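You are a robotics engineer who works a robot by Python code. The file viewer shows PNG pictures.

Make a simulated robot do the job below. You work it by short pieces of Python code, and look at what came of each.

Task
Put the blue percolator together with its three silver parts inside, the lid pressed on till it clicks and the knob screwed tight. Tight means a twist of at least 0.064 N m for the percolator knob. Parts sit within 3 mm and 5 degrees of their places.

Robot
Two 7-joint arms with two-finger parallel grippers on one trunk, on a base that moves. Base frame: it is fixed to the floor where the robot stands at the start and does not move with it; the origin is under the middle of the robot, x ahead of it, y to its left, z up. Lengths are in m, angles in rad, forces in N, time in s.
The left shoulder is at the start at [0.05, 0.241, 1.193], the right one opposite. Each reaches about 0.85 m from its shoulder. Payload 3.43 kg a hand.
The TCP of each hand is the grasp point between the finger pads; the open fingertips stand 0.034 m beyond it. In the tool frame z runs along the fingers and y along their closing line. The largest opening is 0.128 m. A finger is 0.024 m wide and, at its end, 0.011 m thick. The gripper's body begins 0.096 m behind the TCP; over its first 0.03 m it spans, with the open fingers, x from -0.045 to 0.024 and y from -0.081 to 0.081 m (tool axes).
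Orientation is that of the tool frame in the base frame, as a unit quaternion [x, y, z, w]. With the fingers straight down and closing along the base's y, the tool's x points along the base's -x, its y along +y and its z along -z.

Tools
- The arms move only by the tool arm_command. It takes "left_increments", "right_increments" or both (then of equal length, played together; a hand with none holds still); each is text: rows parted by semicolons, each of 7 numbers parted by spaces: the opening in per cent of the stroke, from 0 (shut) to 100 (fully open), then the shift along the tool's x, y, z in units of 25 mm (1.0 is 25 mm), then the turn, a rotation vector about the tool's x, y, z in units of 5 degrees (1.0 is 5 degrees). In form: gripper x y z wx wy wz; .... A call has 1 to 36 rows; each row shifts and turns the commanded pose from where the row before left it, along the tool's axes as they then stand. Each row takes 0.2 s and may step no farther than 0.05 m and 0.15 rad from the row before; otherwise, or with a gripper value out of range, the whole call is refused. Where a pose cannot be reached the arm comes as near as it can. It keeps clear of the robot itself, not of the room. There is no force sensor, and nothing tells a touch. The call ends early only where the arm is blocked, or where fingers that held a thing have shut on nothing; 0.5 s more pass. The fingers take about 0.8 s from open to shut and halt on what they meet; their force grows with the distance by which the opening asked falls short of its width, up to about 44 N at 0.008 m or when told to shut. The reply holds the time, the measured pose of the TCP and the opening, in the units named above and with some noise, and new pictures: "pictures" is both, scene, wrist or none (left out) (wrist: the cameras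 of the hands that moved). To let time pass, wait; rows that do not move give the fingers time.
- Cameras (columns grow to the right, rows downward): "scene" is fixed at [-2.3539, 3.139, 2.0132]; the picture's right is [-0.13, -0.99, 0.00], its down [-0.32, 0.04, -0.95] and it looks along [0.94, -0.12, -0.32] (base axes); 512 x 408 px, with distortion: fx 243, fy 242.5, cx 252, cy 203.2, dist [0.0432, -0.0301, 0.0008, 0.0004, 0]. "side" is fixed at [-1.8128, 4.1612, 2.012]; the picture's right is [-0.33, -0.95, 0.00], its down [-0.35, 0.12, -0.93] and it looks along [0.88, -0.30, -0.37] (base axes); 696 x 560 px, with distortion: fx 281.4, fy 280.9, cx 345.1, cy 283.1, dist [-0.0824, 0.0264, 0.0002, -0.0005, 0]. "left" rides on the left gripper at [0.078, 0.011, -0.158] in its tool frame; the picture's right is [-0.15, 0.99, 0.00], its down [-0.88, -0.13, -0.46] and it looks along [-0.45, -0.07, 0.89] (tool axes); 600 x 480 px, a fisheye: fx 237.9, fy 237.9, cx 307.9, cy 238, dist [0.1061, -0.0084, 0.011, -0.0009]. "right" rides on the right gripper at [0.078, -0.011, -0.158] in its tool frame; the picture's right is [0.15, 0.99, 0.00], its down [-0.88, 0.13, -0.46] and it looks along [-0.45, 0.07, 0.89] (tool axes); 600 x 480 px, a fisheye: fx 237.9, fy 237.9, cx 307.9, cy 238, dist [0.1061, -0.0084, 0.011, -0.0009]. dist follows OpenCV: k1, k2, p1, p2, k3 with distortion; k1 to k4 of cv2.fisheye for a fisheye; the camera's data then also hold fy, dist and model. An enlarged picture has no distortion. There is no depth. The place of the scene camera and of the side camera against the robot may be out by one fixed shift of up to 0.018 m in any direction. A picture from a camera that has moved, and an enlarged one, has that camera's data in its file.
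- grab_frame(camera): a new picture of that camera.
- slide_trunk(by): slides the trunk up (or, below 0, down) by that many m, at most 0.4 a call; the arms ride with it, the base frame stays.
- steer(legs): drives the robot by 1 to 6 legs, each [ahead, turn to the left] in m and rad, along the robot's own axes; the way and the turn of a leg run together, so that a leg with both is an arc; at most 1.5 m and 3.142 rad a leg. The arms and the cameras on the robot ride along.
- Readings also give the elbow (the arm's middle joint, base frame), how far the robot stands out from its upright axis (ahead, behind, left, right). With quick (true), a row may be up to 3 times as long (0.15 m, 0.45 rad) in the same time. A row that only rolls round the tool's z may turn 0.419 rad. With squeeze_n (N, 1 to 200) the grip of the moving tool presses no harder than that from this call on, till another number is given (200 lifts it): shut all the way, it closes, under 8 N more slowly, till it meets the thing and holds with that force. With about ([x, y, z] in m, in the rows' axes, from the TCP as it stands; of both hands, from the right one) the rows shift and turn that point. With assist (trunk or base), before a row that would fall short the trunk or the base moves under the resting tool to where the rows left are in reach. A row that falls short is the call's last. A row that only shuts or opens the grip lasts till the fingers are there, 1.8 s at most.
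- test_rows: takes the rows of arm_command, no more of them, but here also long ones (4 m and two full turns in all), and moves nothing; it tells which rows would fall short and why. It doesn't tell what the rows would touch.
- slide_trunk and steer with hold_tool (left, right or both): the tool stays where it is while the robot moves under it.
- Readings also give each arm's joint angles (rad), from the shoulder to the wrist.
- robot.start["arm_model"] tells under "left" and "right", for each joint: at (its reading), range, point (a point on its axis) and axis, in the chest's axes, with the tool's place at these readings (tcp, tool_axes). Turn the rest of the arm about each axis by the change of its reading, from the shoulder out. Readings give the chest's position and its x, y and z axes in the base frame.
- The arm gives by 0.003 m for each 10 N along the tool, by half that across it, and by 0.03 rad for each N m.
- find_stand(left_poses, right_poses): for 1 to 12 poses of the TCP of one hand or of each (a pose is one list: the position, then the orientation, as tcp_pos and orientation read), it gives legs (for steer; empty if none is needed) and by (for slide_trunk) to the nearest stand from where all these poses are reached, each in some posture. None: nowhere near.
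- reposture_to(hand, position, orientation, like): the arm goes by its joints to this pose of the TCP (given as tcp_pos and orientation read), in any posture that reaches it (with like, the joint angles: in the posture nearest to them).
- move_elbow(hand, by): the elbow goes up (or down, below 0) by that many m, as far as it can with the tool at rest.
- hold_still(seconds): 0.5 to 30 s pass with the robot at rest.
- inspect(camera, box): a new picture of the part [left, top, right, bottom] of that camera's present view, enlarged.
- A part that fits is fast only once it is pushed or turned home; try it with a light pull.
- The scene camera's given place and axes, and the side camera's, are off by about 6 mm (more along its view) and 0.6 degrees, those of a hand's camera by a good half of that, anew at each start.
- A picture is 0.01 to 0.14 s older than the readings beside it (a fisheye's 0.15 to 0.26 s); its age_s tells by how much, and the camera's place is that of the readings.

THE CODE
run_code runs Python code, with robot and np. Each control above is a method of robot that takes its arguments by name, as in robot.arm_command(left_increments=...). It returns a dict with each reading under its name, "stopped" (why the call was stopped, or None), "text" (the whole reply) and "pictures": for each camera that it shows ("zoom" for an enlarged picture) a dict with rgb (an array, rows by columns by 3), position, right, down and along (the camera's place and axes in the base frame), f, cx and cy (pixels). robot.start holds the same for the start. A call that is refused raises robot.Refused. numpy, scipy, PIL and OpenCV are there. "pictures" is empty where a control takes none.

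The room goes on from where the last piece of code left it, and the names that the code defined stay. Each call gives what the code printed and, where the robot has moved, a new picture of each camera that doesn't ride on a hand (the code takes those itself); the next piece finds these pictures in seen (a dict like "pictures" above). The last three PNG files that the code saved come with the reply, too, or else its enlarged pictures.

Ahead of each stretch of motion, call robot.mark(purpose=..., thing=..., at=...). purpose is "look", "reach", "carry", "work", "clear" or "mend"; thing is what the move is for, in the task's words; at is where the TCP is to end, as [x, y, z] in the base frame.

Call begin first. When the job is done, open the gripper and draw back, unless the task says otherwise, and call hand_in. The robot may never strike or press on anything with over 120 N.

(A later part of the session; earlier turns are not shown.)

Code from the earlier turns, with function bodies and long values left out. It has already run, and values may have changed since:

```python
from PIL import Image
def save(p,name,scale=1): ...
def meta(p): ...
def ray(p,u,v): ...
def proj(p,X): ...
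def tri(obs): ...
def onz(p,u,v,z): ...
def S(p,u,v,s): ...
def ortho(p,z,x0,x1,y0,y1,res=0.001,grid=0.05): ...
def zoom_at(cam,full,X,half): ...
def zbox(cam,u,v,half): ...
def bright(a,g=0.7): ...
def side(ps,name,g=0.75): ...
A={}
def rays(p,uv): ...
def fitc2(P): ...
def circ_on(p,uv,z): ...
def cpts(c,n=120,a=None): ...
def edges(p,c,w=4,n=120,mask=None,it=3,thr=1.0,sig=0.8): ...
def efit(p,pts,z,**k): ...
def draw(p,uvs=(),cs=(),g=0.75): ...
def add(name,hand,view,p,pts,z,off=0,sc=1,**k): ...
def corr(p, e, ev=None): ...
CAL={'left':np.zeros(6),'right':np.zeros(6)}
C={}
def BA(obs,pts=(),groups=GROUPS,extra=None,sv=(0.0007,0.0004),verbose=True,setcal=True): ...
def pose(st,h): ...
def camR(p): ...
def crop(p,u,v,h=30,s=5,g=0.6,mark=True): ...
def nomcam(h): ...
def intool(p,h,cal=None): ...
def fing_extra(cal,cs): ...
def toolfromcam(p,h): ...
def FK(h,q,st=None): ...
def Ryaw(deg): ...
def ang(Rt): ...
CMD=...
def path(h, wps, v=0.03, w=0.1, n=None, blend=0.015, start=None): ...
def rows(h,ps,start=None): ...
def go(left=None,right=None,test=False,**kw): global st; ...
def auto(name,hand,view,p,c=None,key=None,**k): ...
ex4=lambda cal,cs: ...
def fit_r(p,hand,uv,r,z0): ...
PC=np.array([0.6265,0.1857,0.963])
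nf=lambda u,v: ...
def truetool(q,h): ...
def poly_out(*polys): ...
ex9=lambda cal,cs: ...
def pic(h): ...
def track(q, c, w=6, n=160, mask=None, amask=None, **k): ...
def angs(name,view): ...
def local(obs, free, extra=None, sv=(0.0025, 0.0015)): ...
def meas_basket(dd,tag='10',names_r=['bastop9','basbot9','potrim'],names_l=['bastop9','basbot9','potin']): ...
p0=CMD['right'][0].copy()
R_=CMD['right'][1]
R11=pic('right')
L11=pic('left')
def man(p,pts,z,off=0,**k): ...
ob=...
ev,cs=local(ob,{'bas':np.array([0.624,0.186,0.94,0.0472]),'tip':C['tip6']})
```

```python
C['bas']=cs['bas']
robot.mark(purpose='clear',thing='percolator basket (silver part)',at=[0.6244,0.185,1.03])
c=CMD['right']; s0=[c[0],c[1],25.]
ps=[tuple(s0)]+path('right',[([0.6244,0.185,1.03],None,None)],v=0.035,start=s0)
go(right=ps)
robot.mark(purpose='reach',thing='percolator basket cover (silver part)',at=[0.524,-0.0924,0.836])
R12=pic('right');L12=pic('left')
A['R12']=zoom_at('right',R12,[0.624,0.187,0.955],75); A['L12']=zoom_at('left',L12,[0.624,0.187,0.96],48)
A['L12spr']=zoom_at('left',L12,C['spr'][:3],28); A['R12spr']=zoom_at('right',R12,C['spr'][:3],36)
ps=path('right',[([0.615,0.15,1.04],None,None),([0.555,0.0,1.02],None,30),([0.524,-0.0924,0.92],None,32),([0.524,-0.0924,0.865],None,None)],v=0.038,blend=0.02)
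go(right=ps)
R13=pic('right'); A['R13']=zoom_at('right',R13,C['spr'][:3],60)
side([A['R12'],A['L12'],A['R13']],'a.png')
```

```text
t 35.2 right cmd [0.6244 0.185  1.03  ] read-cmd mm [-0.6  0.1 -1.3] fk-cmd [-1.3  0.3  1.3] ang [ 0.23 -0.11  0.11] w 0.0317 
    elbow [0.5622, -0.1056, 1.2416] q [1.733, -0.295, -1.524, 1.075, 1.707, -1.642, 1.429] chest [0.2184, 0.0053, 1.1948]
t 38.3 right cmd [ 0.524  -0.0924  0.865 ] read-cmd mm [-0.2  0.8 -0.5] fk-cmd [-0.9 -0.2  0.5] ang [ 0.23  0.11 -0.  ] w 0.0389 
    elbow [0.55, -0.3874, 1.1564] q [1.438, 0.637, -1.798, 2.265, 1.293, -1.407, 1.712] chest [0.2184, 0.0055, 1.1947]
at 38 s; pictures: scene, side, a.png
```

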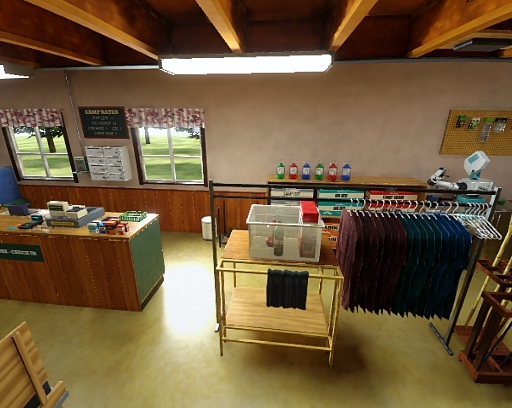

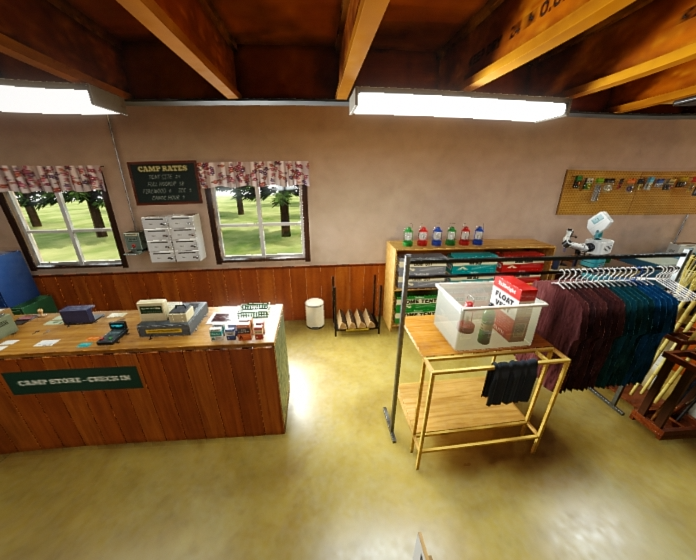

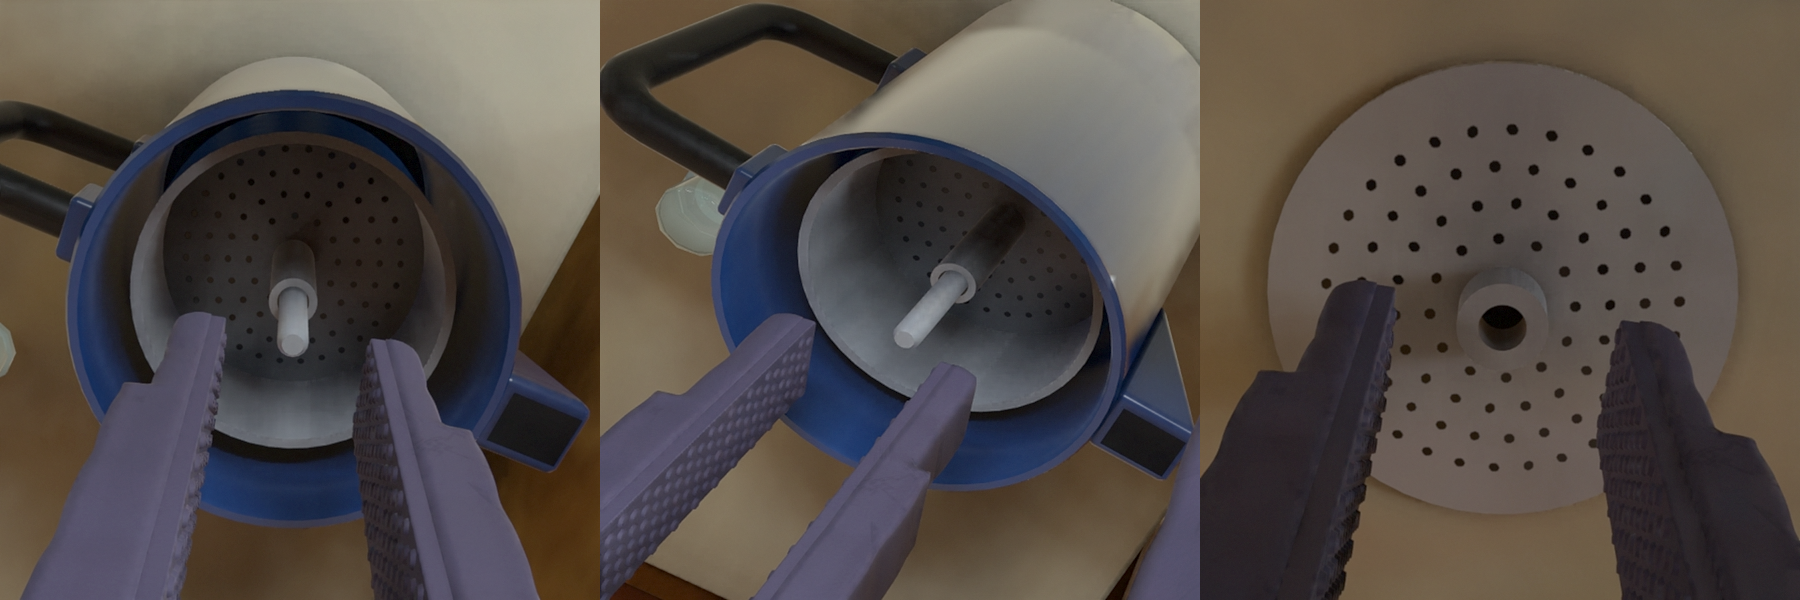

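```python
ob=[('potrim','right','R12',A['R12'],man(A['R12'],[(68,310),(150,140),(295,89),(440,138),(520,300),(290,527)],0.961,w=2.5,n=160,mask=lambda u,v:(v<330 and u>100) or (210<u<350) or (u<90 and 270<v<390))),
('bas','right','R12',A['R12'],man(A['R12'],[(131,280),(170,185),(290,132),(420,192),(455,290),(290,448)],0.9376,w=2.5,n=160,mask=lambda u,v:(v<350) or 225<u<345)),
('tip','right','R12',A['R12'],man(A['R12'],[(281,345),(292,334),(304,345),(293,356)],0.973,w=2,thr=0.3)),
('potin','left','L12',A['L12'],man(A['L12'],[(720,270),(770,179),(870,147),(1000,182),(1090,272),(1109,345),(1078,432),(965,484)],0.963,off=600,w=2.5,n=160,mask=lambda u,v:v<330 or (u>335))),
('bas','left','L12',A['L12'],man(A['L12'],[(798,246),(830,175),(880,153),(1103,308),(1070,380),(990,411),(870,370)],0.9376,off=600,w=2.5,n=160,mask=lambda u,v:(u<290) or (u>385 and v>320))),
('tip','left','L12',A['L12'],man(A['L12'],[(895,338),(903,330),(914,340),(906,348)],0.973,off=600,w=2,thr=0.3))]
for h,v in (('right','R12'),('left','L12')):
    ob.append(('spr',h,v,A[v+'spr'],track(corr(A[v+'spr'],CAL[h]),C['spr'],w=14)[0]))
ev,cs=local(ob,{'bas':C['bas'],'tip':C['tip6']}); C['bas']=cs['bas']; C['tip12']=cs['tip']; OB12=ob
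A['R13lid']=zoom_at('right',R13,C['lid'][:3],50)
ob=[('spr','right','R13',A['R13'],man(A['R13'],[(68,285),(130,130),(300,61),(470,128),(538,290),(290,515)],0.80,w=2.5,n=160,mask=lambda u,v:v<345 or 190<u<390)),
('hubin','right','R13',A['R13'],man(A['R13'],[(279,327),(302,304),(327,327),(303,351)],0.8117,w=2.5))]
ev,cs=local(ob,{})
t,Rt=truetool(corr(A['R13'],CAL['right'],ev['R13']),'right'); print('tool',t,ang(Rt),'hub-tool',C['hubin'][:3]-t,'plate-tool',C['spr'][:3]-t)
```

```text
potrim R12 92 0.09; bas R12 107 0.07; tip R12 101 0.27; potin L12 103 0.14; bas L12 87 0.09; tip L12 113 0.11; spr R12 155 0.09; spr L12 158 0.07; 
bas [0.6241 0.1859 0.9378 0.0472] +- [0.0001 0.0001 0.0002]
tip [0.6241 0.186  0.9731 0.0028] +- [0.0001 0.0001 0.0002]
L12 [ 0.0005 -0.     -0.0015 -0.0005 -0.0007 -0.0001]
R12 [-0.0015  0.0016 -0.0006  0.0015 -0.0026  0.0022]
spr R13 111 0.10; hubin R13 120 0.05; 
R13 [0.0011 0.0006 0.0002 0.0004 0.0002 0.0015]
tool [ 0.5245 -0.0928  0.8643] [0.2297 0.2076 0.0196] hub-tool [-0.0004  0.0003 -0.0526] plate-tool [-0.0004  0.0004 -0.0637]
at 38 s; pictures: 169_zoom.png
```

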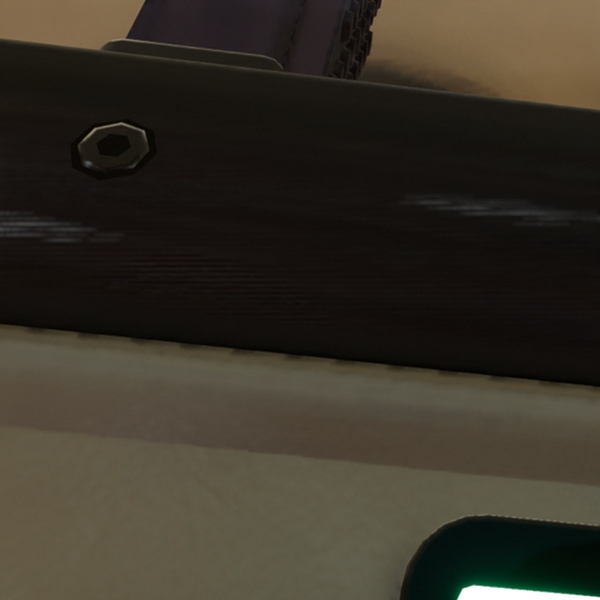

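```python
ps=path('right',[([0.5237,-0.0921,0.8367],None,None)],v=0.015)
ps+=[(ps[-1][0],ps[-1][1],0.)]
go(right=ps,squeeze_n=25)
R14=pic('right'); A['R14']=zoom_at('right',R14,C['spr'][:3],66)
side([A['R14']],'a.png')
```

```text
t 41.1 right cmd [ 0.5237 -0.0921  0.8367] read-cmd mm [ 1.  -0.3  0.3] fk-cmd [-0.6  0.2  1. ] ang [ 0.11 -0.11 -0.11] w 0.016 
    elbow [0.5462, -0.3866, 1.1396] q [1.379, 0.623, -1.838, 2.227, 1.211, -1.375, 1.71] chest [0.2182, 0.0054, 1.1947]
at 41 s; pictures: scene, side, a.png
```

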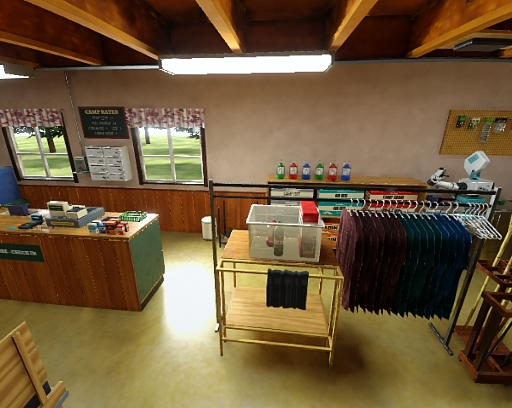

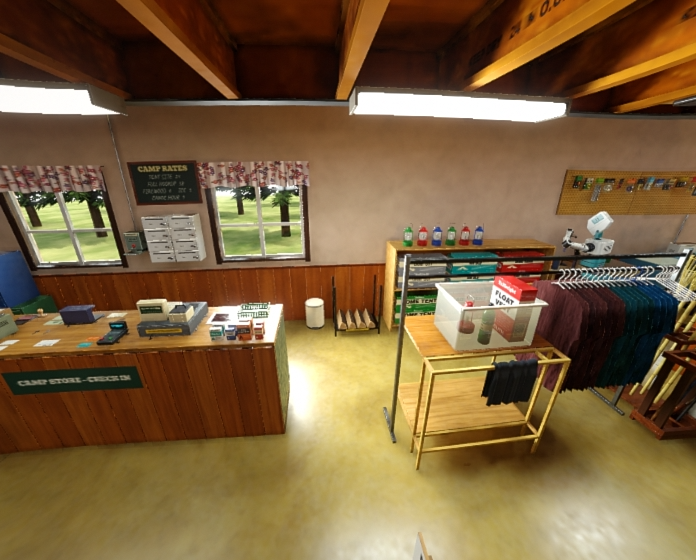

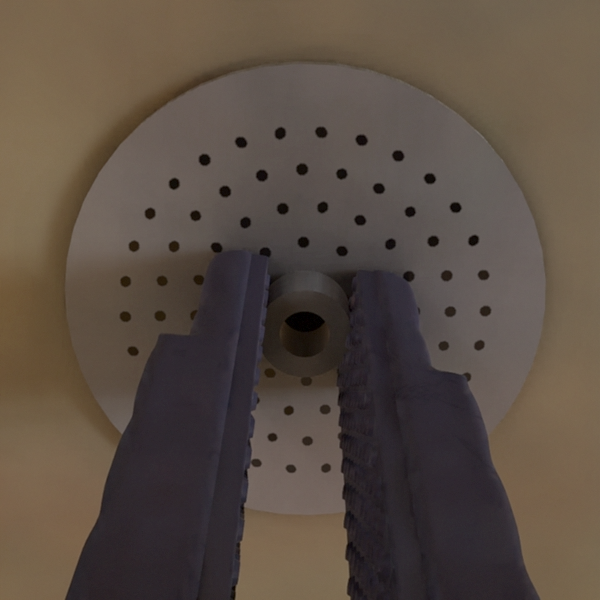

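```python
robot.mark(purpose='carry',thing='percolator basket cover (silver part)',at=[0.624,0.1848,0.975])
ps=path('right',[([0.526,-0.086,0.90],None,None),([0.570,0.035,1.04],None,None),([0.6235,0.183,1.045],None,None),([0.624,0.1848,1.019],None,None)],v=0.035,blend=0.012)
for p_ in ps: print(p_[0])
go(right=ps)
def shots(tag,zc,hr=78,hl=50,ref='lid'):
    Rf=pic('right');Lf=pic('left')
    A['R'+tag]=zoom_at('right',Rf,[0.624,0.187,zc],hr); A['L'+tag]=zoom_at('left',Lf,[0.624,0.187,zc],hl)
    if ref: A['L'+tag+'ref']=zoom_at('left',Lf,C[ref][:3],28); A['R'+tag+'ref']=zoom_at('right',Rf,C[ref][:3],38)
    side([A['R'+tag],A['L'+tag]],'a.png'); return Rf,Lf
R15,L15=shots('15',0.975)
A['R15hub']=zoom_at('right',R15,[0.624,0.186,0.995],20); side([A['R15hub'],A['R15ref'],A['L15ref']],'b.png')
```

```text
[ 0.5241 -0.091   0.8479]
[ 0.5249 -0.0889  0.8702]
[ 0.5275 -0.082   0.9019]
[ 0.5346 -0.0623  0.9274]
[ 0.5424 -0.0409  0.9522]
[ 0.5502 -0.0195  0.977 ]
[0.558  0.0019 1.0017]
[0.5658 0.0234 1.0263]
[0.5753 0.0496 1.0401]
[0.5866 0.081  1.0416]
[0.5981 0.1126 1.0426]
[0.6095 0.1443 1.0437]
[0.6203 0.1742 1.0428]
[0.6236 0.1835 1.0295]
[0.624  0.1848 1.019 ]
t 44.5 right cmd [0.624  0.1848 1.019 ] read-cmd mm [-0.5  0.9  0.1] fk-cmd [-0.5 -0.4  1.3] ang [ 0.23 -0.11 -0.11] w 0.016 
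    elbow [0.5616, -0.1085, 1.2312] q [1.703, -0.293, -1.524, 1.082, 1.679, -1.639, 1.431] chest [0.2184, 0.0053, 1.1949]
at 44 s; pictures: scene, side, a.png, b.png
```

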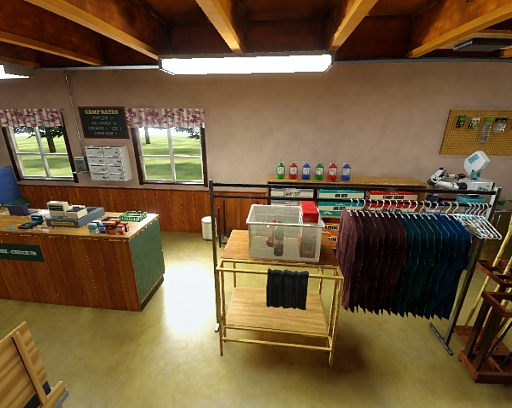

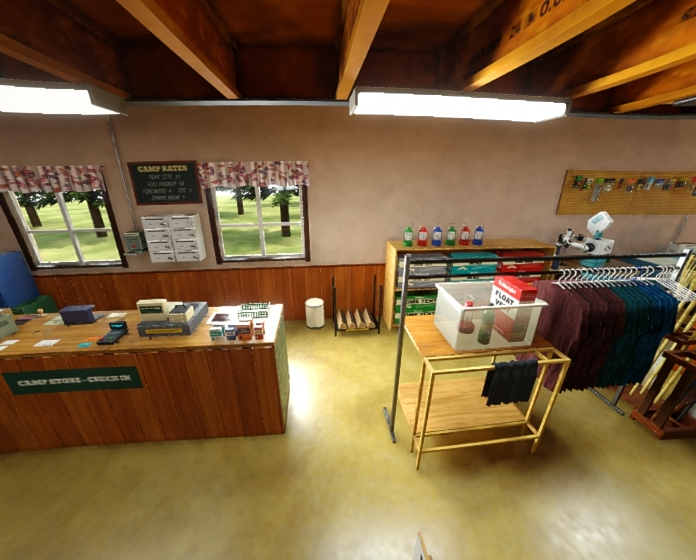

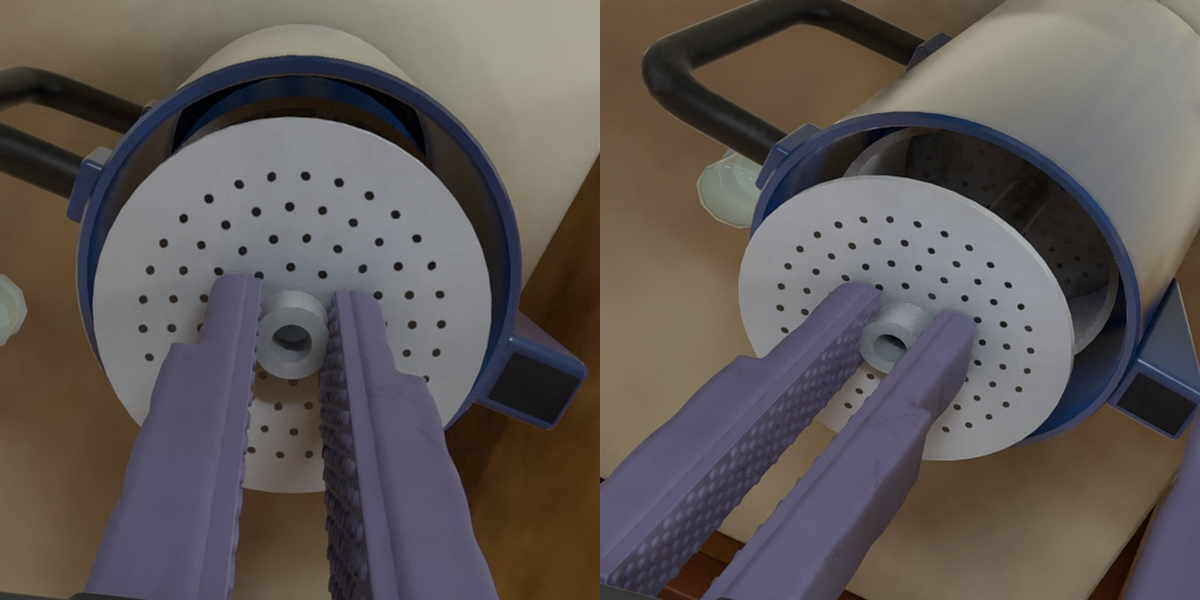

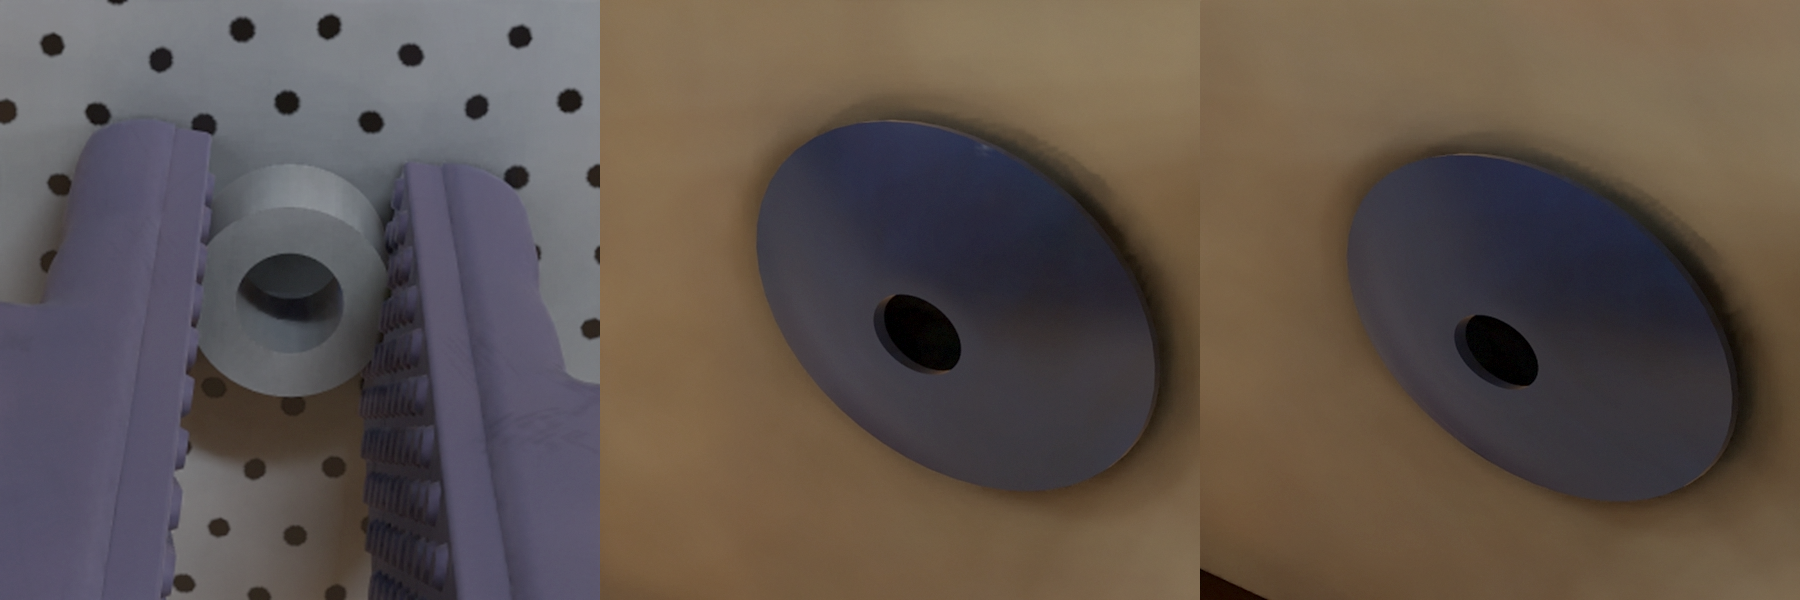

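```python
ob=[('potrim','right','R15',A['R15'],man(A['R15'],[(77,270),(150,108),(300,55),(440,105),(521,270)],0.961,w=2.5,n=160,mask=lambda u,v:(v<290 and u>115) or (u<90 and 230<v<320))),
('sp','right','R15',A['R15'],man(A['R15'],[(94,300),(110,230),(478,240),(491,310),(465,400),(125,410),(285,493)],0.985,w=2.5,n=160,mask=lambda u,v:(220<v<415) or (250<u<318 and v>400))),
('hb','right','R15',A['R15hub'],man(A['R15hub'],[(236,302),(290,253),(343,303),(290,353)],0.996,w=2.5,thr=0.4)),
('potin','left','L15',A['L15'],man(A['L15'],[(762,215),(800,157),(900,125),(1020,160),(1105,240),(1127,315),(1100,390)],0.963,off=600,w=2.5,n=160,mask=lambda u,v:v<200 or (u>480))),
('sp','left','L15',A['L15'],man(A['L15'],[(738,285),(765,215),(810,187),(755,348),(950,460),(1030,435),(1065,385)],0.985,off=600,w=2.5,n=160,mask=lambda u,v:(u<200 and v<345) or (u>325 and v>400))),
('hb','left','L15',A['L15'],man(A['L15'],[(873,347),(887,334),(907,351),(892,363)],0.996,off=600,w=2,thr=0.3))]
for h,v in (('right','R15'),('left','L15')):
    pts=[(274,315),(295,294),(361,352),(335,373)] if h=='right' else [(254,335),(275,315),(338,368),(315,388)]
    ob.append(('lidhole',h,v,A[v+'ref'],man(A[v+'ref'],pts,0.8257,w=2.5)))
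ev,cs=local(ob,{'sp':np.array([0.624,0.186,0.985,C['spr'][3]]),'hb':np.array([0.624,0.186,0.996,C['hubin'][3]])}); print(C['tip12'])
OB15=ob
```

```text
potrim R15 72 0.38; sp R15 66 0.15; hb R15 108 0.08; potin L15 66 0.22; sp L15 58 0.15; hb L15 105 0.11; lidhole R15 103 0.08; lidhole L15 107 0.07; 
sp [0.6238 0.1845 0.988  0.0481] +- [0.0001 0.0001 0.0002]
hb [0.6239 0.1846 0.9987 0.0047] +- [0.0001 0.0001 0.0002]
L15 [-0.0019  0.0018 -0.0008 -0.0005 -0.0012 -0.0019]
R15 [-0.0004 -0.0021 -0.0029  0.0004  0.0014 -0.0041]
[0.6241 0.186  0.9731 0.0028]
at 44 s; pictures: none, as the robot has not moved
```

```python
im=np.concatenate([draw(A[v],[o[4] for o in ob if o[3] is A[v]]) for v in('R15','L15')],1)
Image.fromarray(im).resize((1800,900)).save('a.png')
c_=np.asarray(A['R15hub']['rgb'],float)[235:370,222:358]; c_=np.clip((c_-np.percentile(c_,2))/(np.percentile(c_,70)-np.percentile(c_,2)),0,1)
Image.fromarray((255*c_).astype(np.uint8)).resize((680,675),Image.BICUBIC).save('b.png')
```

```text
at 44 s; pictures: a.png, b.png
```

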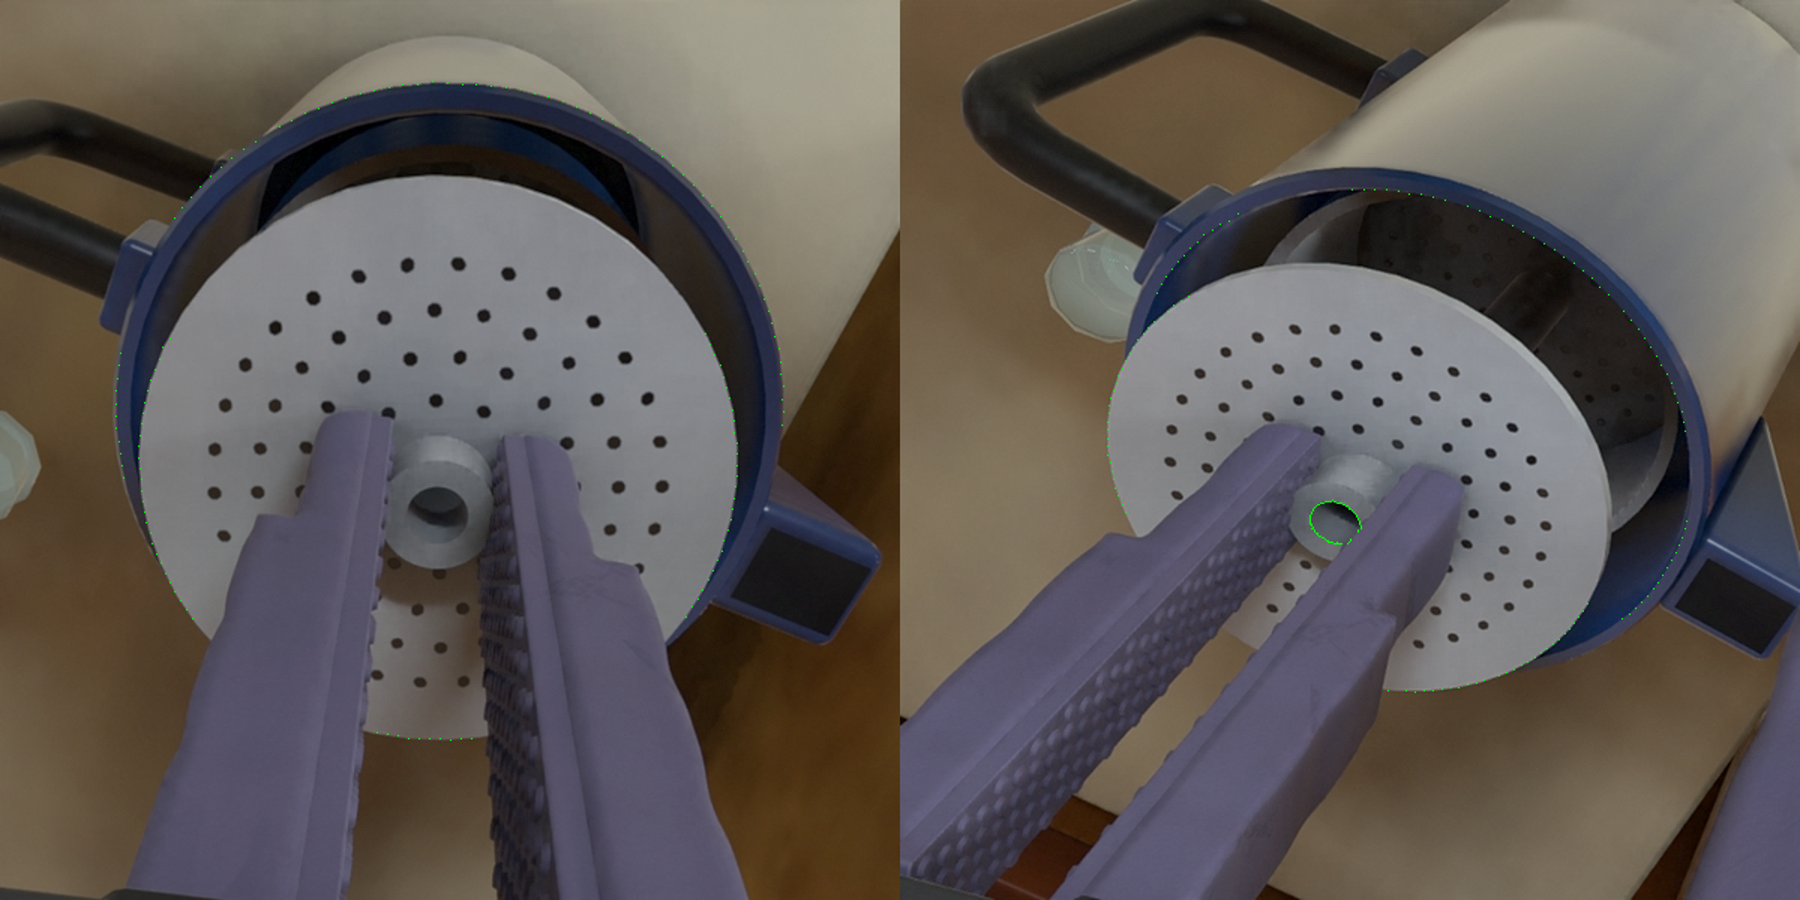

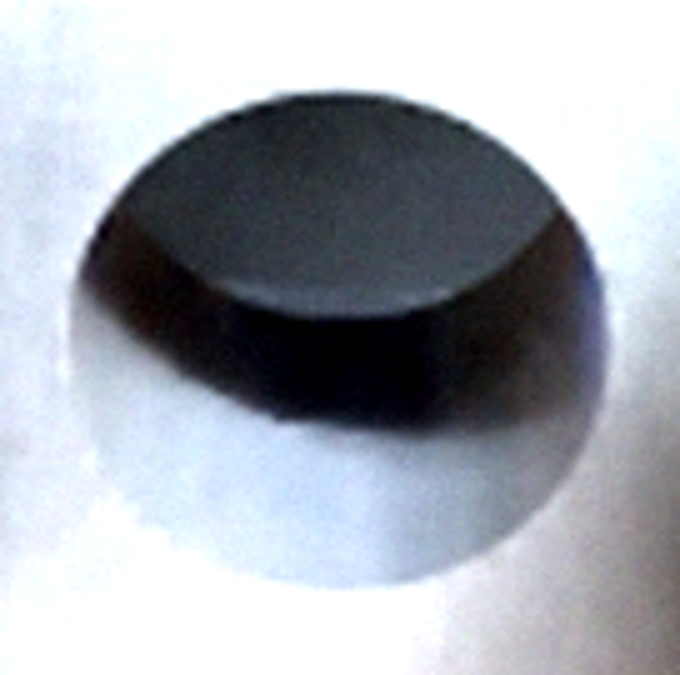

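```python
o=ob[0]; ob[0]=o[:4]+(o[4][o[4][:,0]>140],)
ev,cs=local(ob,{'sp':np.array([0.624,0.186,0.985,C['spr'][3]]),'hb':np.array([0.624,0.186,0.996,C['hubin'][3]])}); print(C['tip12'])
OB15,EV15,CS15=ob,ev,cs
def retrack(ob0,ev0,cs0,tag0,tag,dd,w=4):
    out=[];free={n:c+np.r_[dd,0] for n,c in cs0.items()}
    for n,h,v,p,uv in ob0:
        key=[k for k in A if A[k] is p][0].replace(tag0,tag); c0=cs0.get(n,C.get(n)); q0=corr(p,CAL[h],ev0[v])
        oo,d=rays(q0,uv); P=oo+d*((c0[2]-oo[2])/d[:,2])[:,None]; a=np.degrees(np.arctan2(P[:,1]-c0[1],P[:,0]-c0[0]))%360
        am=lambda x: np.min(abs((a-x+180)%360-180))<3
        q=corr(A[key],CAL[h],ev0[v]); c=free.get(n,C.get(n))
        if n in free and h=='right':
            uv2=(uv-[p['cx'],p['cy']])/p['f']*q['f']+[q['cx'],q['cy']]; c=circ_on(q,uv2,c[2]); ww=2.5
        else: ww=w
        try: out.append((n,h,v.replace(tag0,tag),A[key],track(q,c,w=ww,amask=am,thr=0.3)[0]))
        except Exception as e: print('fail',n,v,e)
    ev,cs=local(out,free)
    Image.fromarray(np.concatenate([draw(A[v],[o[4] for o in out if o[3] is A[v]]) for v in('R'+tag,'L'+tag)],1)).save('a.png')
    return out,ev,cs
```

```text
potrim R15 56 0.17; sp R15 66 0.07; hb R15 108 0.05; potin L15 66 0.12; sp L15 58 0.06; hb L15 105 0.10; lidhole R15 103 0.08; lidhole L15 107 0.08; 
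sp [0.6236 0.1848 0.9875 0.0481] +- [0.0001 0.0001 0.0002]
hb [0.6234 0.185  0.9989 0.0047] +- [0.0001 0.0001 0.0002]
L15 [ 0.      0.0004 -0.0014 -0.0003 -0.0006 -0.0006]
R15 [-0.0019 -0.0049 -0.0031  0.0014  0.0007 -0.0032]
[0.6241 0.186  0.9731 0.0028]
at 44 s; pictures: none, as the robot has not moved
```

```python
dd=np.array([0.0005,0.0011,-0.009])
go(right=path('right',[(CMD['right'][0]+dd,None,None)],n=2))
shots('16',0.97); A['R16hub']=zoom_at('right',pic('right'),[0.624,0.186,0.987],20)
ob,ev,cs=retrack(OB15,EV15,CS15,'15','16',dd,w=5); print(C['tip12'])
```

```text
t 45.2 right cmd [0.6245 0.1859 1.01  ] read-cmd mm [-1.8 -0.4  1.6] fk-cmd [0.2 0.1 0.8] ang [ 0.23 -0.23  0.  ] w 0.016 
    elbow [0.5635, -0.1071, 1.2309] q [1.696, -0.295, -1.546, 1.084, 1.681, -1.616, 1.433] chest [0.2195, 0.0054, 1.1941]
potrim R16 55 0.10; sp R16 72 0.16; hb R16 145 0.08; potin L16 69 0.16; sp L16 31 0.41; hb L16 98 0.80; lidhole R16 79 0.39; lidhole L16 143 0.08; 
sp [0.6237 0.1861 0.978  0.0481] +- [0.0001 0.0001 0.0002]
hb [0.6225 0.1864 0.9929 0.0047] +- [0.0001 0.0001 0.0002]
L16 [-0.0046 -0.0006 -0.0001  0.     -0.0022 -0.0004]
R16 [ 0.007  -0.008  -0.0081  0.0033  0.002  -0.0015]
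[0.6241 0.186  0.9731 0.0028]
at 45 s; pictures: scene, side, a.png
```

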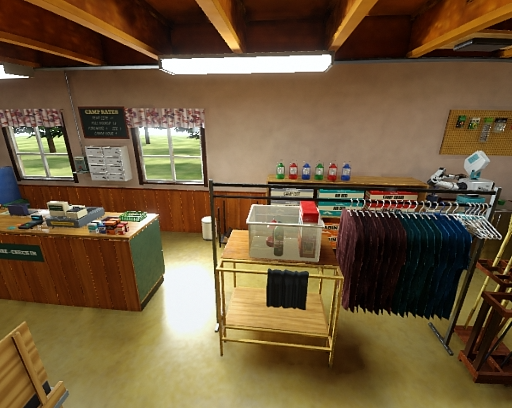

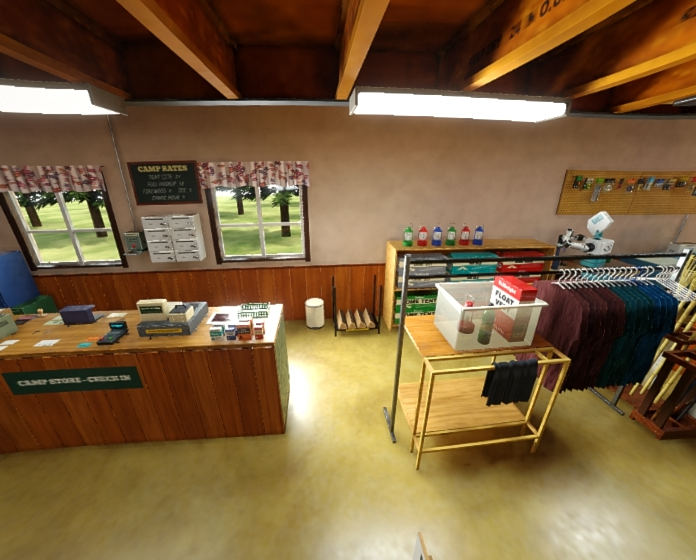

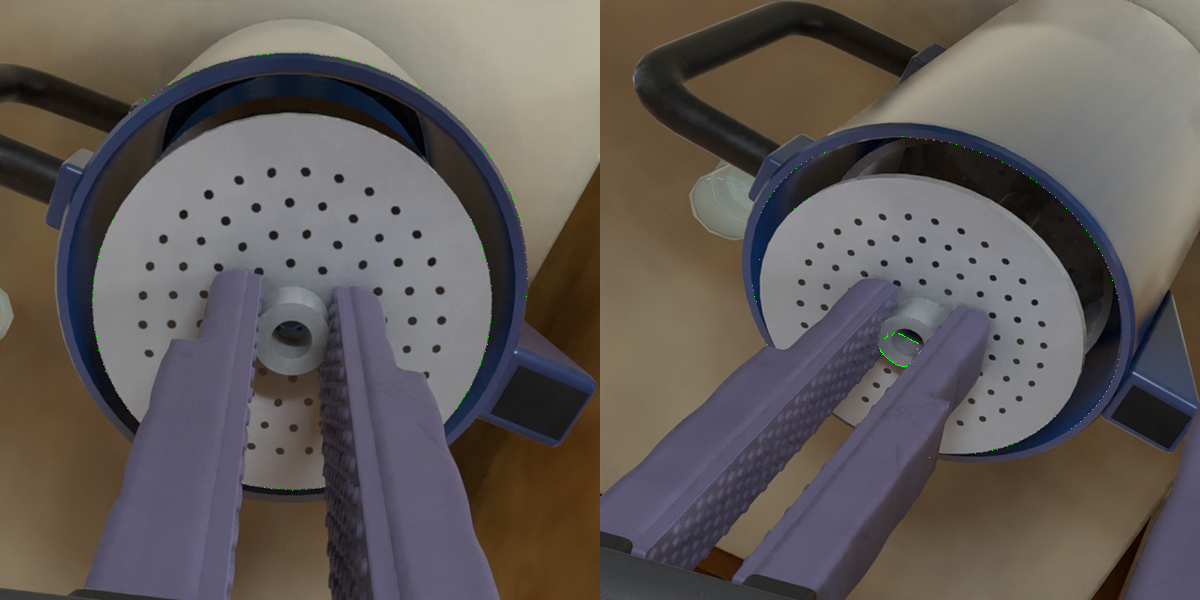

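```python
ob2=[o for o in ob if not((o[0] in('hb','sp') and o[1]=='left') or (o[0]=='lidhole' and o[1]=='right'))]
ob2.append(('sp','left','L16',A['L16'],man(A['L16'],[(760,285),(785,215),(830,184),(773,343),(965,454),(1040,432),(1075,385)],0.978,off=600,w=2.5,n=160,mask=lambda u,v:(u<220 and v<340) or (u>345 and v>400))))
ob2.append(('hb','left','L16',A['L16'],man(A['L16'],[(889,342),(903,329),(922,345),(908,358)],0.989,off=600,w=2,thr=0.3)))
ev,cs=local(ob2,{'sp':cs['sp'],'hb':cs['hb']}); print(C['tip12'])
side([A['R16hub']],'a.png',0.6)
```

```text
potrim R16 55 0.07; sp R16 72 0.07; hb R16 145 0.05; potin L16 69 0.10; lidhole L16 143 0.08; sp L16 58 0.07; hb L16 102 0.08; 
sp [0.6241 0.1865 0.9754 0.0481] +- [0.0001 0.0001 0.0002]
hb [0.624  0.1866 0.9866 0.0047] +- [0.0001 0.0001 0.0002]
L16 [-0.0003 -0.0008 -0.0016 -0.0002 -0.0009  0.0005]
R16 [ 0.0012  0.0003 -0.0002  0.0016 -0.0003  0.0008]
[0.6241 0.186  0.9731 0.0028]
at 45 s; pictures: a.png
```

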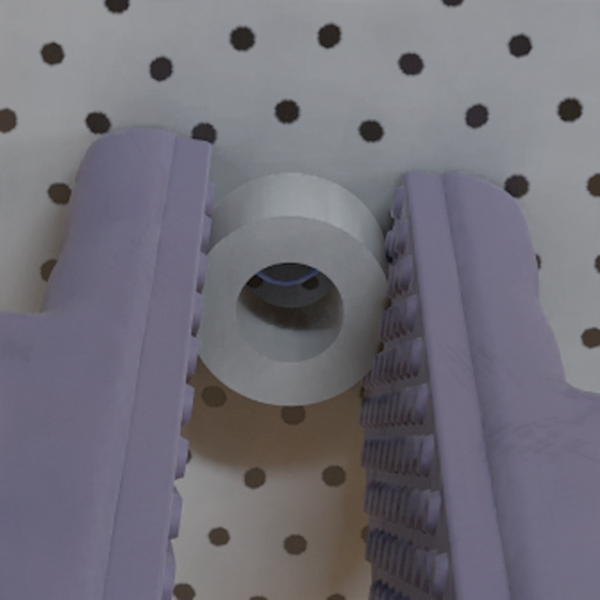

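```python
p0=CMD['right'][0].copy(); R_=CMD['right'][1]
go(right=[(p0+[0.0001,-0.0002,-dz],R_,0.) for dz in (0.002,0.005,0.010,0.017,0.024,0.030,0.034,0.0358)])
R17,L17=shots('17',0.955,hr=92)
```

```text
t 46.9 right cmd [0.6246 0.1857 0.9742] read-cmd mm [0.6 0.  2.4] fk-cmd [0.4 0.4 2.4] ang [ 0.11 -0.11  0.  ] w 0.016 
    elbow [0.5645, -0.1071, 1.2109] q [1.632, -0.293, -1.585, 1.096, 1.637, -1.569, 1.436] chest [0.2194, 0.0052, 1.1941]
at 47 s; pictures: scene, side, a.png
```

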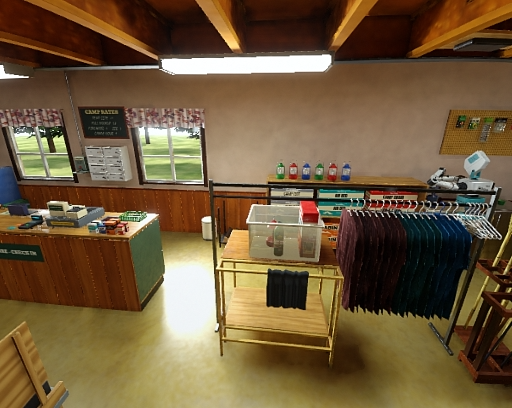

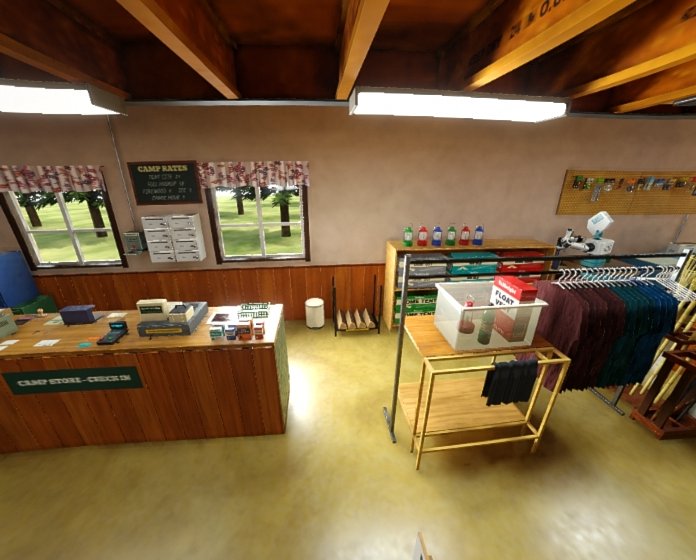

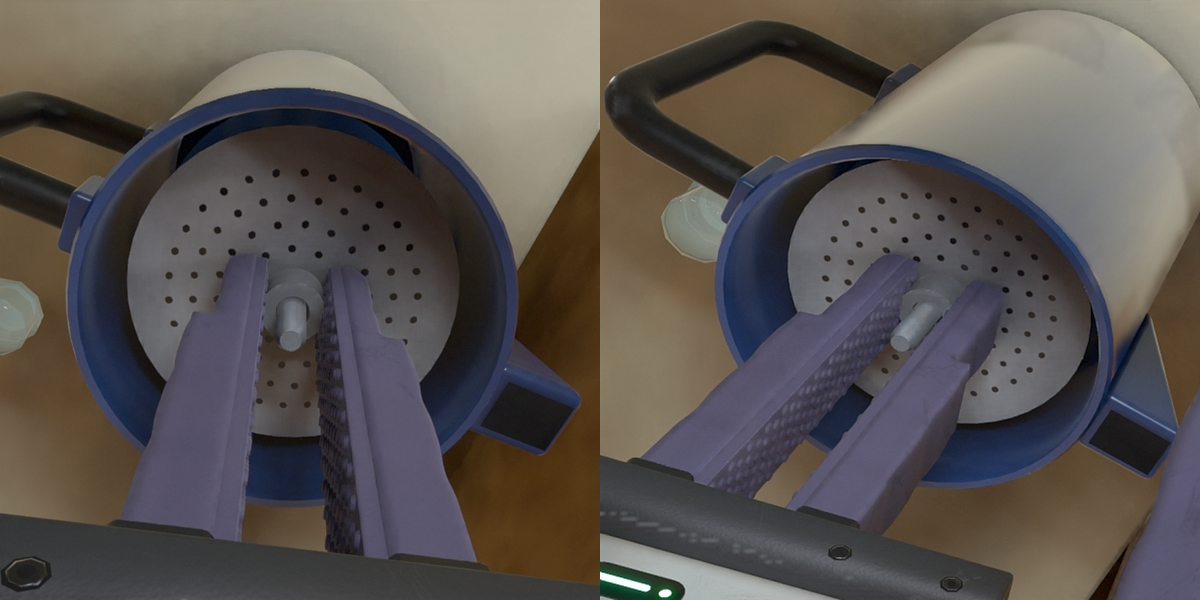

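```python
ob=[('potrim','right','R17',A['R17'],man(A['R17'],[(68,300),(150,135),(295,88),(440,138),(517,300),(285,505)],0.961,w=2.5,n=160,mask=lambda u,v:(v<320 and u>160) or (255<u<320))),
('sp','right','R17',A['R17'],man(A['R17'],[(127,270),(165,180),(295,125),(420,183),(460,280),(430,368),(160,372),(285,437)],0.9406,w=2.5,n=160,mask=lambda u,v:(v<370) or (258<u<315))),
('potin','left','L17',A['L17'],man(A['L17'],[(724,280),(772,190),(870,158),(1000,196),(1080,280),(1099,345),(1070,430),(960,482)],0.963,off=600,w=2.5,n=160,mask=lambda u,v:v<340 or (u>310))),
('sp','left','L17',A['L17'],man(A['L17'],[(788,262),(820,190),(875,163),(797,308),(1092,320),(1060,393),(975,424)],0.9406,off=600,w=2.5,n=160,mask=lambda u,v:(u<275 and v<305) or (u>365 and v>330))),
('lidhole','left','L17',A['L17ref'],track(corr(A['L17ref'],CAL['left'],ev['L16']),C['lidhole'],w=4)[0])]
ev,cs=local(ob,{'sp':np.array([0.624,0.186,0.9406,C['spr'][3]])})
qR=corr(A['R17'],CAL['right'],ev['R17']); qL=corr(A['L17'],CAL['left'],ev['L17'])
print('spout corner',tri([(qR,543,452),(qL,551,476)]),tri([(qR,579,399),(qL,577,435)]))
print('handle mount',tri([(qR,77,192),(qL,141,179)]))
print('knob approx',tri([(corr(A['L2knob'],CAL['left']),310,320),(corr(A['R7knob'],CAL['right']),282,295),(corr(A['Lknob'],CAL['left']),305,303)]))
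```

```text
potrim R17 60 0.08; sp R17 113 0.08; potin L17 102 0.14; sp L17 71 0.11; lidhole L17 143 0.09; 
sp [0.6238 0.1864 0.9434 0.0481] +- [0.0001 0.0001 0.0001]
L17 [ 0.0002 -0.0004 -0.002  -0.0001 -0.0008  0.0001]
R17 [ 0.0006  0.0016  0.0003  0.0019 -0.0007 -0.0025]
spout corner (array([0.6563, 0.2682, 0.957 ]), array([0.0001, 0.0001])) (array([0.6361, 0.272 , 0.9583]), array([0.0001, 0.0001]))
handle mount (array([0.5999, 0.126 , 0.9523]), array([0.0002, 0.0002]))
knob approx (array([0.7092, 0.0515, 0.8115]), array([0.0008, 0.0013, 0.0006]))
at 47 s; pictures: none, as the robot has not moved
```

```python
OB17,EV17,CS17=ob,ev,cs
dd=np.array([0.0003,-0.0002,-0.004])
go(right=path('right',[(CMD['right'][0]+dd,None,None)],n=2))
shots('18',0.955,hr=92)
ob,ev,cs=retrack(OB17,EV17,CS17,'17','18',np.array([0,0,-0.003]),w=5)
```

```text
t 47.5 right cmd [0.6249 0.1855 0.9702] read-cmd mm [0.3 0.2 6.3] fk-cmd [-0.4 -1.1  6.6] ang [ 0.11 -0.23  0.  ] w 0.016 
    elbow [0.5645, -0.1071, 1.2109] q [1.63, -0.293, -1.585, 1.093, 1.635, -1.569, 1.435] chest [0.2178, 0.0037, 1.1947]
potrim R18 57 0.27; sp R18 120 0.30; potin L18 102 0.22; sp L18 72 0.28; lidhole L18 73 0.02; 
sp [0.6246 0.1862 0.942  0.0481] +- [0.0001 0.0001 0.0002]
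L18 [-0.0038 -0.0002 -0.0004  0.     -0.0012  0.0007]
R18 [-0.0058  0.0023  0.001   0.0013 -0.0017 -0.0018]
at 48 s; pictures: scene, side, a.png
```

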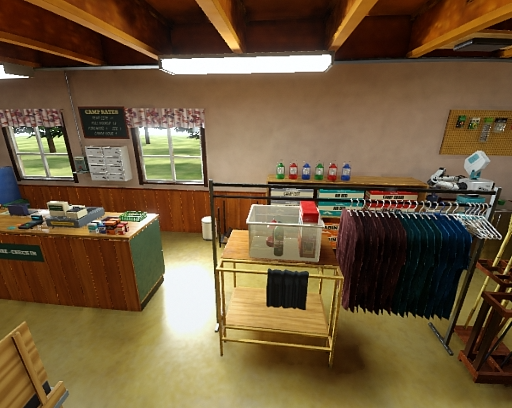

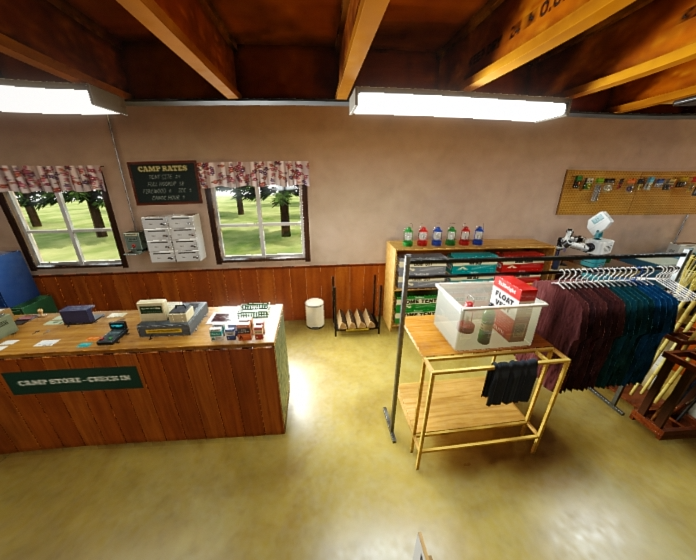

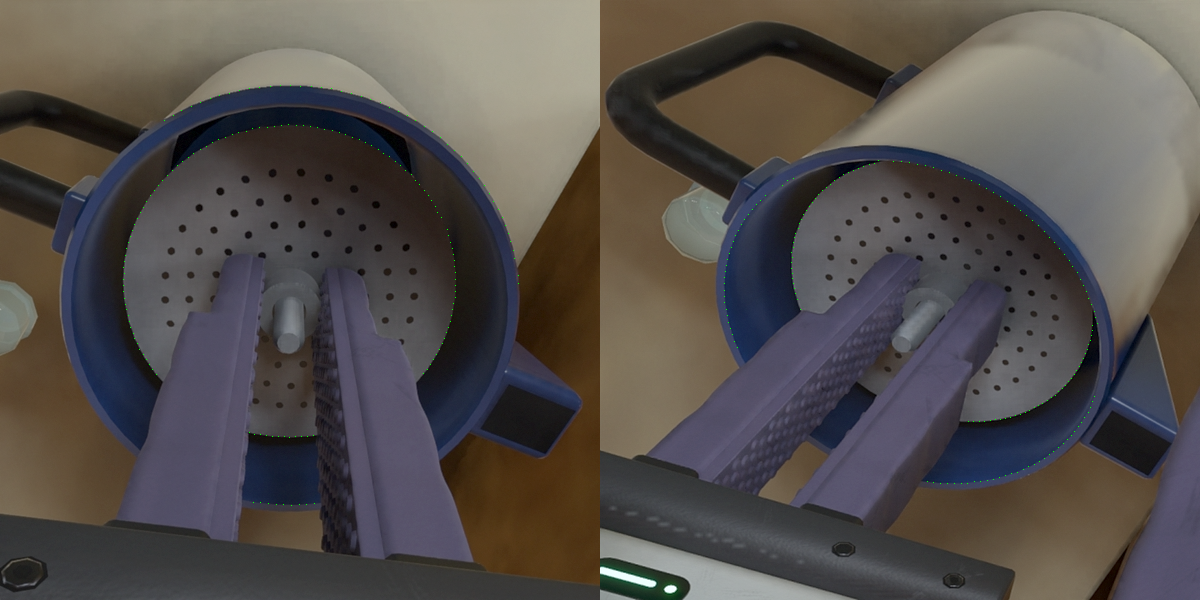

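```python
o=ob[0]; ob[0]=o[:4]+(o[4][o[4][:,1]<400],)
ev,cs=local(ob,{'sp':cs['sp']})
OB18,EV18=ob,ev
```

```text
potrim R18 48 0.07; sp R18 120 0.09; potin L18 102 0.11; sp L18 72 0.07; lidhole L18 73 0.01; 
sp [0.6245 0.1862 0.941  0.0481] +- [0.0001 0.0001 0.0002]
L18 [ 0.0002  0.0004 -0.0021 -0.0002 -0.0002  0.0009]
R18 [ 0.0015  0.0013  0.0003  0.0016 -0.0011 -0.0001]
at 48 s; pictures: none, as the robot has not moved
```

```python
C['sp']=cs['sp']
robot.mark(purpose='clear',thing='percolator basket cover (silver part)',at=[0.6249,0.1855,1.03])
c=CMD['right']; p0=c[0]+[0,0,0.003]; s0=[p0,c[1],30.]
ps=[(p0,c[1],0.),tuple(s0)]+path('right',[([0.6249,0.1855,1.03],None,None)],v=0.035,start=s0)
go(right=ps)
R19,L19=shots('19',0.955,hr=75)
robot.mark(purpose='reach',thing='percolator lid',at=[0.7006,-0.1271,0.834])
ps=path('right',[([0.632,0.15,1.04],None,45),([0.668,0.0,1.02],Ryaw(18),100),([0.7006,-0.1271,0.91],Ryaw(30),100),([0.7006,-0.1271,0.853],None,None)],v=0.038,blend=0.02)
go(right=ps)
R20=pic('right'); L20=pic('left'); A['R20']=zoom_at('right',R20,C['lid'][:3],85); A['L20']=zoom_at('left',L20,C['lid'][:3]+[0,0,0.01],28)
A['L20pot']=zoom_at('left',L20,PC,48)
side([A['R19'],A['L20pot']],'a.png');side([A['R20'],A['L20']],'b.png')
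```

```text
t 49.5 right cmd [0.6249 0.1855 1.03  ] read-cmd mm [-0.3  0.1  0.6] fk-cmd [-1.3 -0.9  1.5] ang [ 0.11 -0.11  0.11] w 0.0382 
    elbow [0.5634, -0.1068, 1.2378] q [1.733, -0.295, -1.522, 1.072, 1.707, -1.644, 1.426] chest [0.2184, 0.0048, 1.1944]
t 52.8 right cmd [ 0.7006 -0.1271  0.853 ] read-cmd mm [-1.9 -0.2  0.8] fk-cmd [-0.2  0.6  0.8] ang [29.66  0.17  0.19] w 0.1271 
    elbow [0.5491, -0.3804, 1.149] q [1.419, 0.616, -1.682, 1.649, 1.431, -1.381, 0.588] chest [0.2188, 0.0056, 1.1907]
at 53 s; pictures: scene, side, a.png, b.png
```

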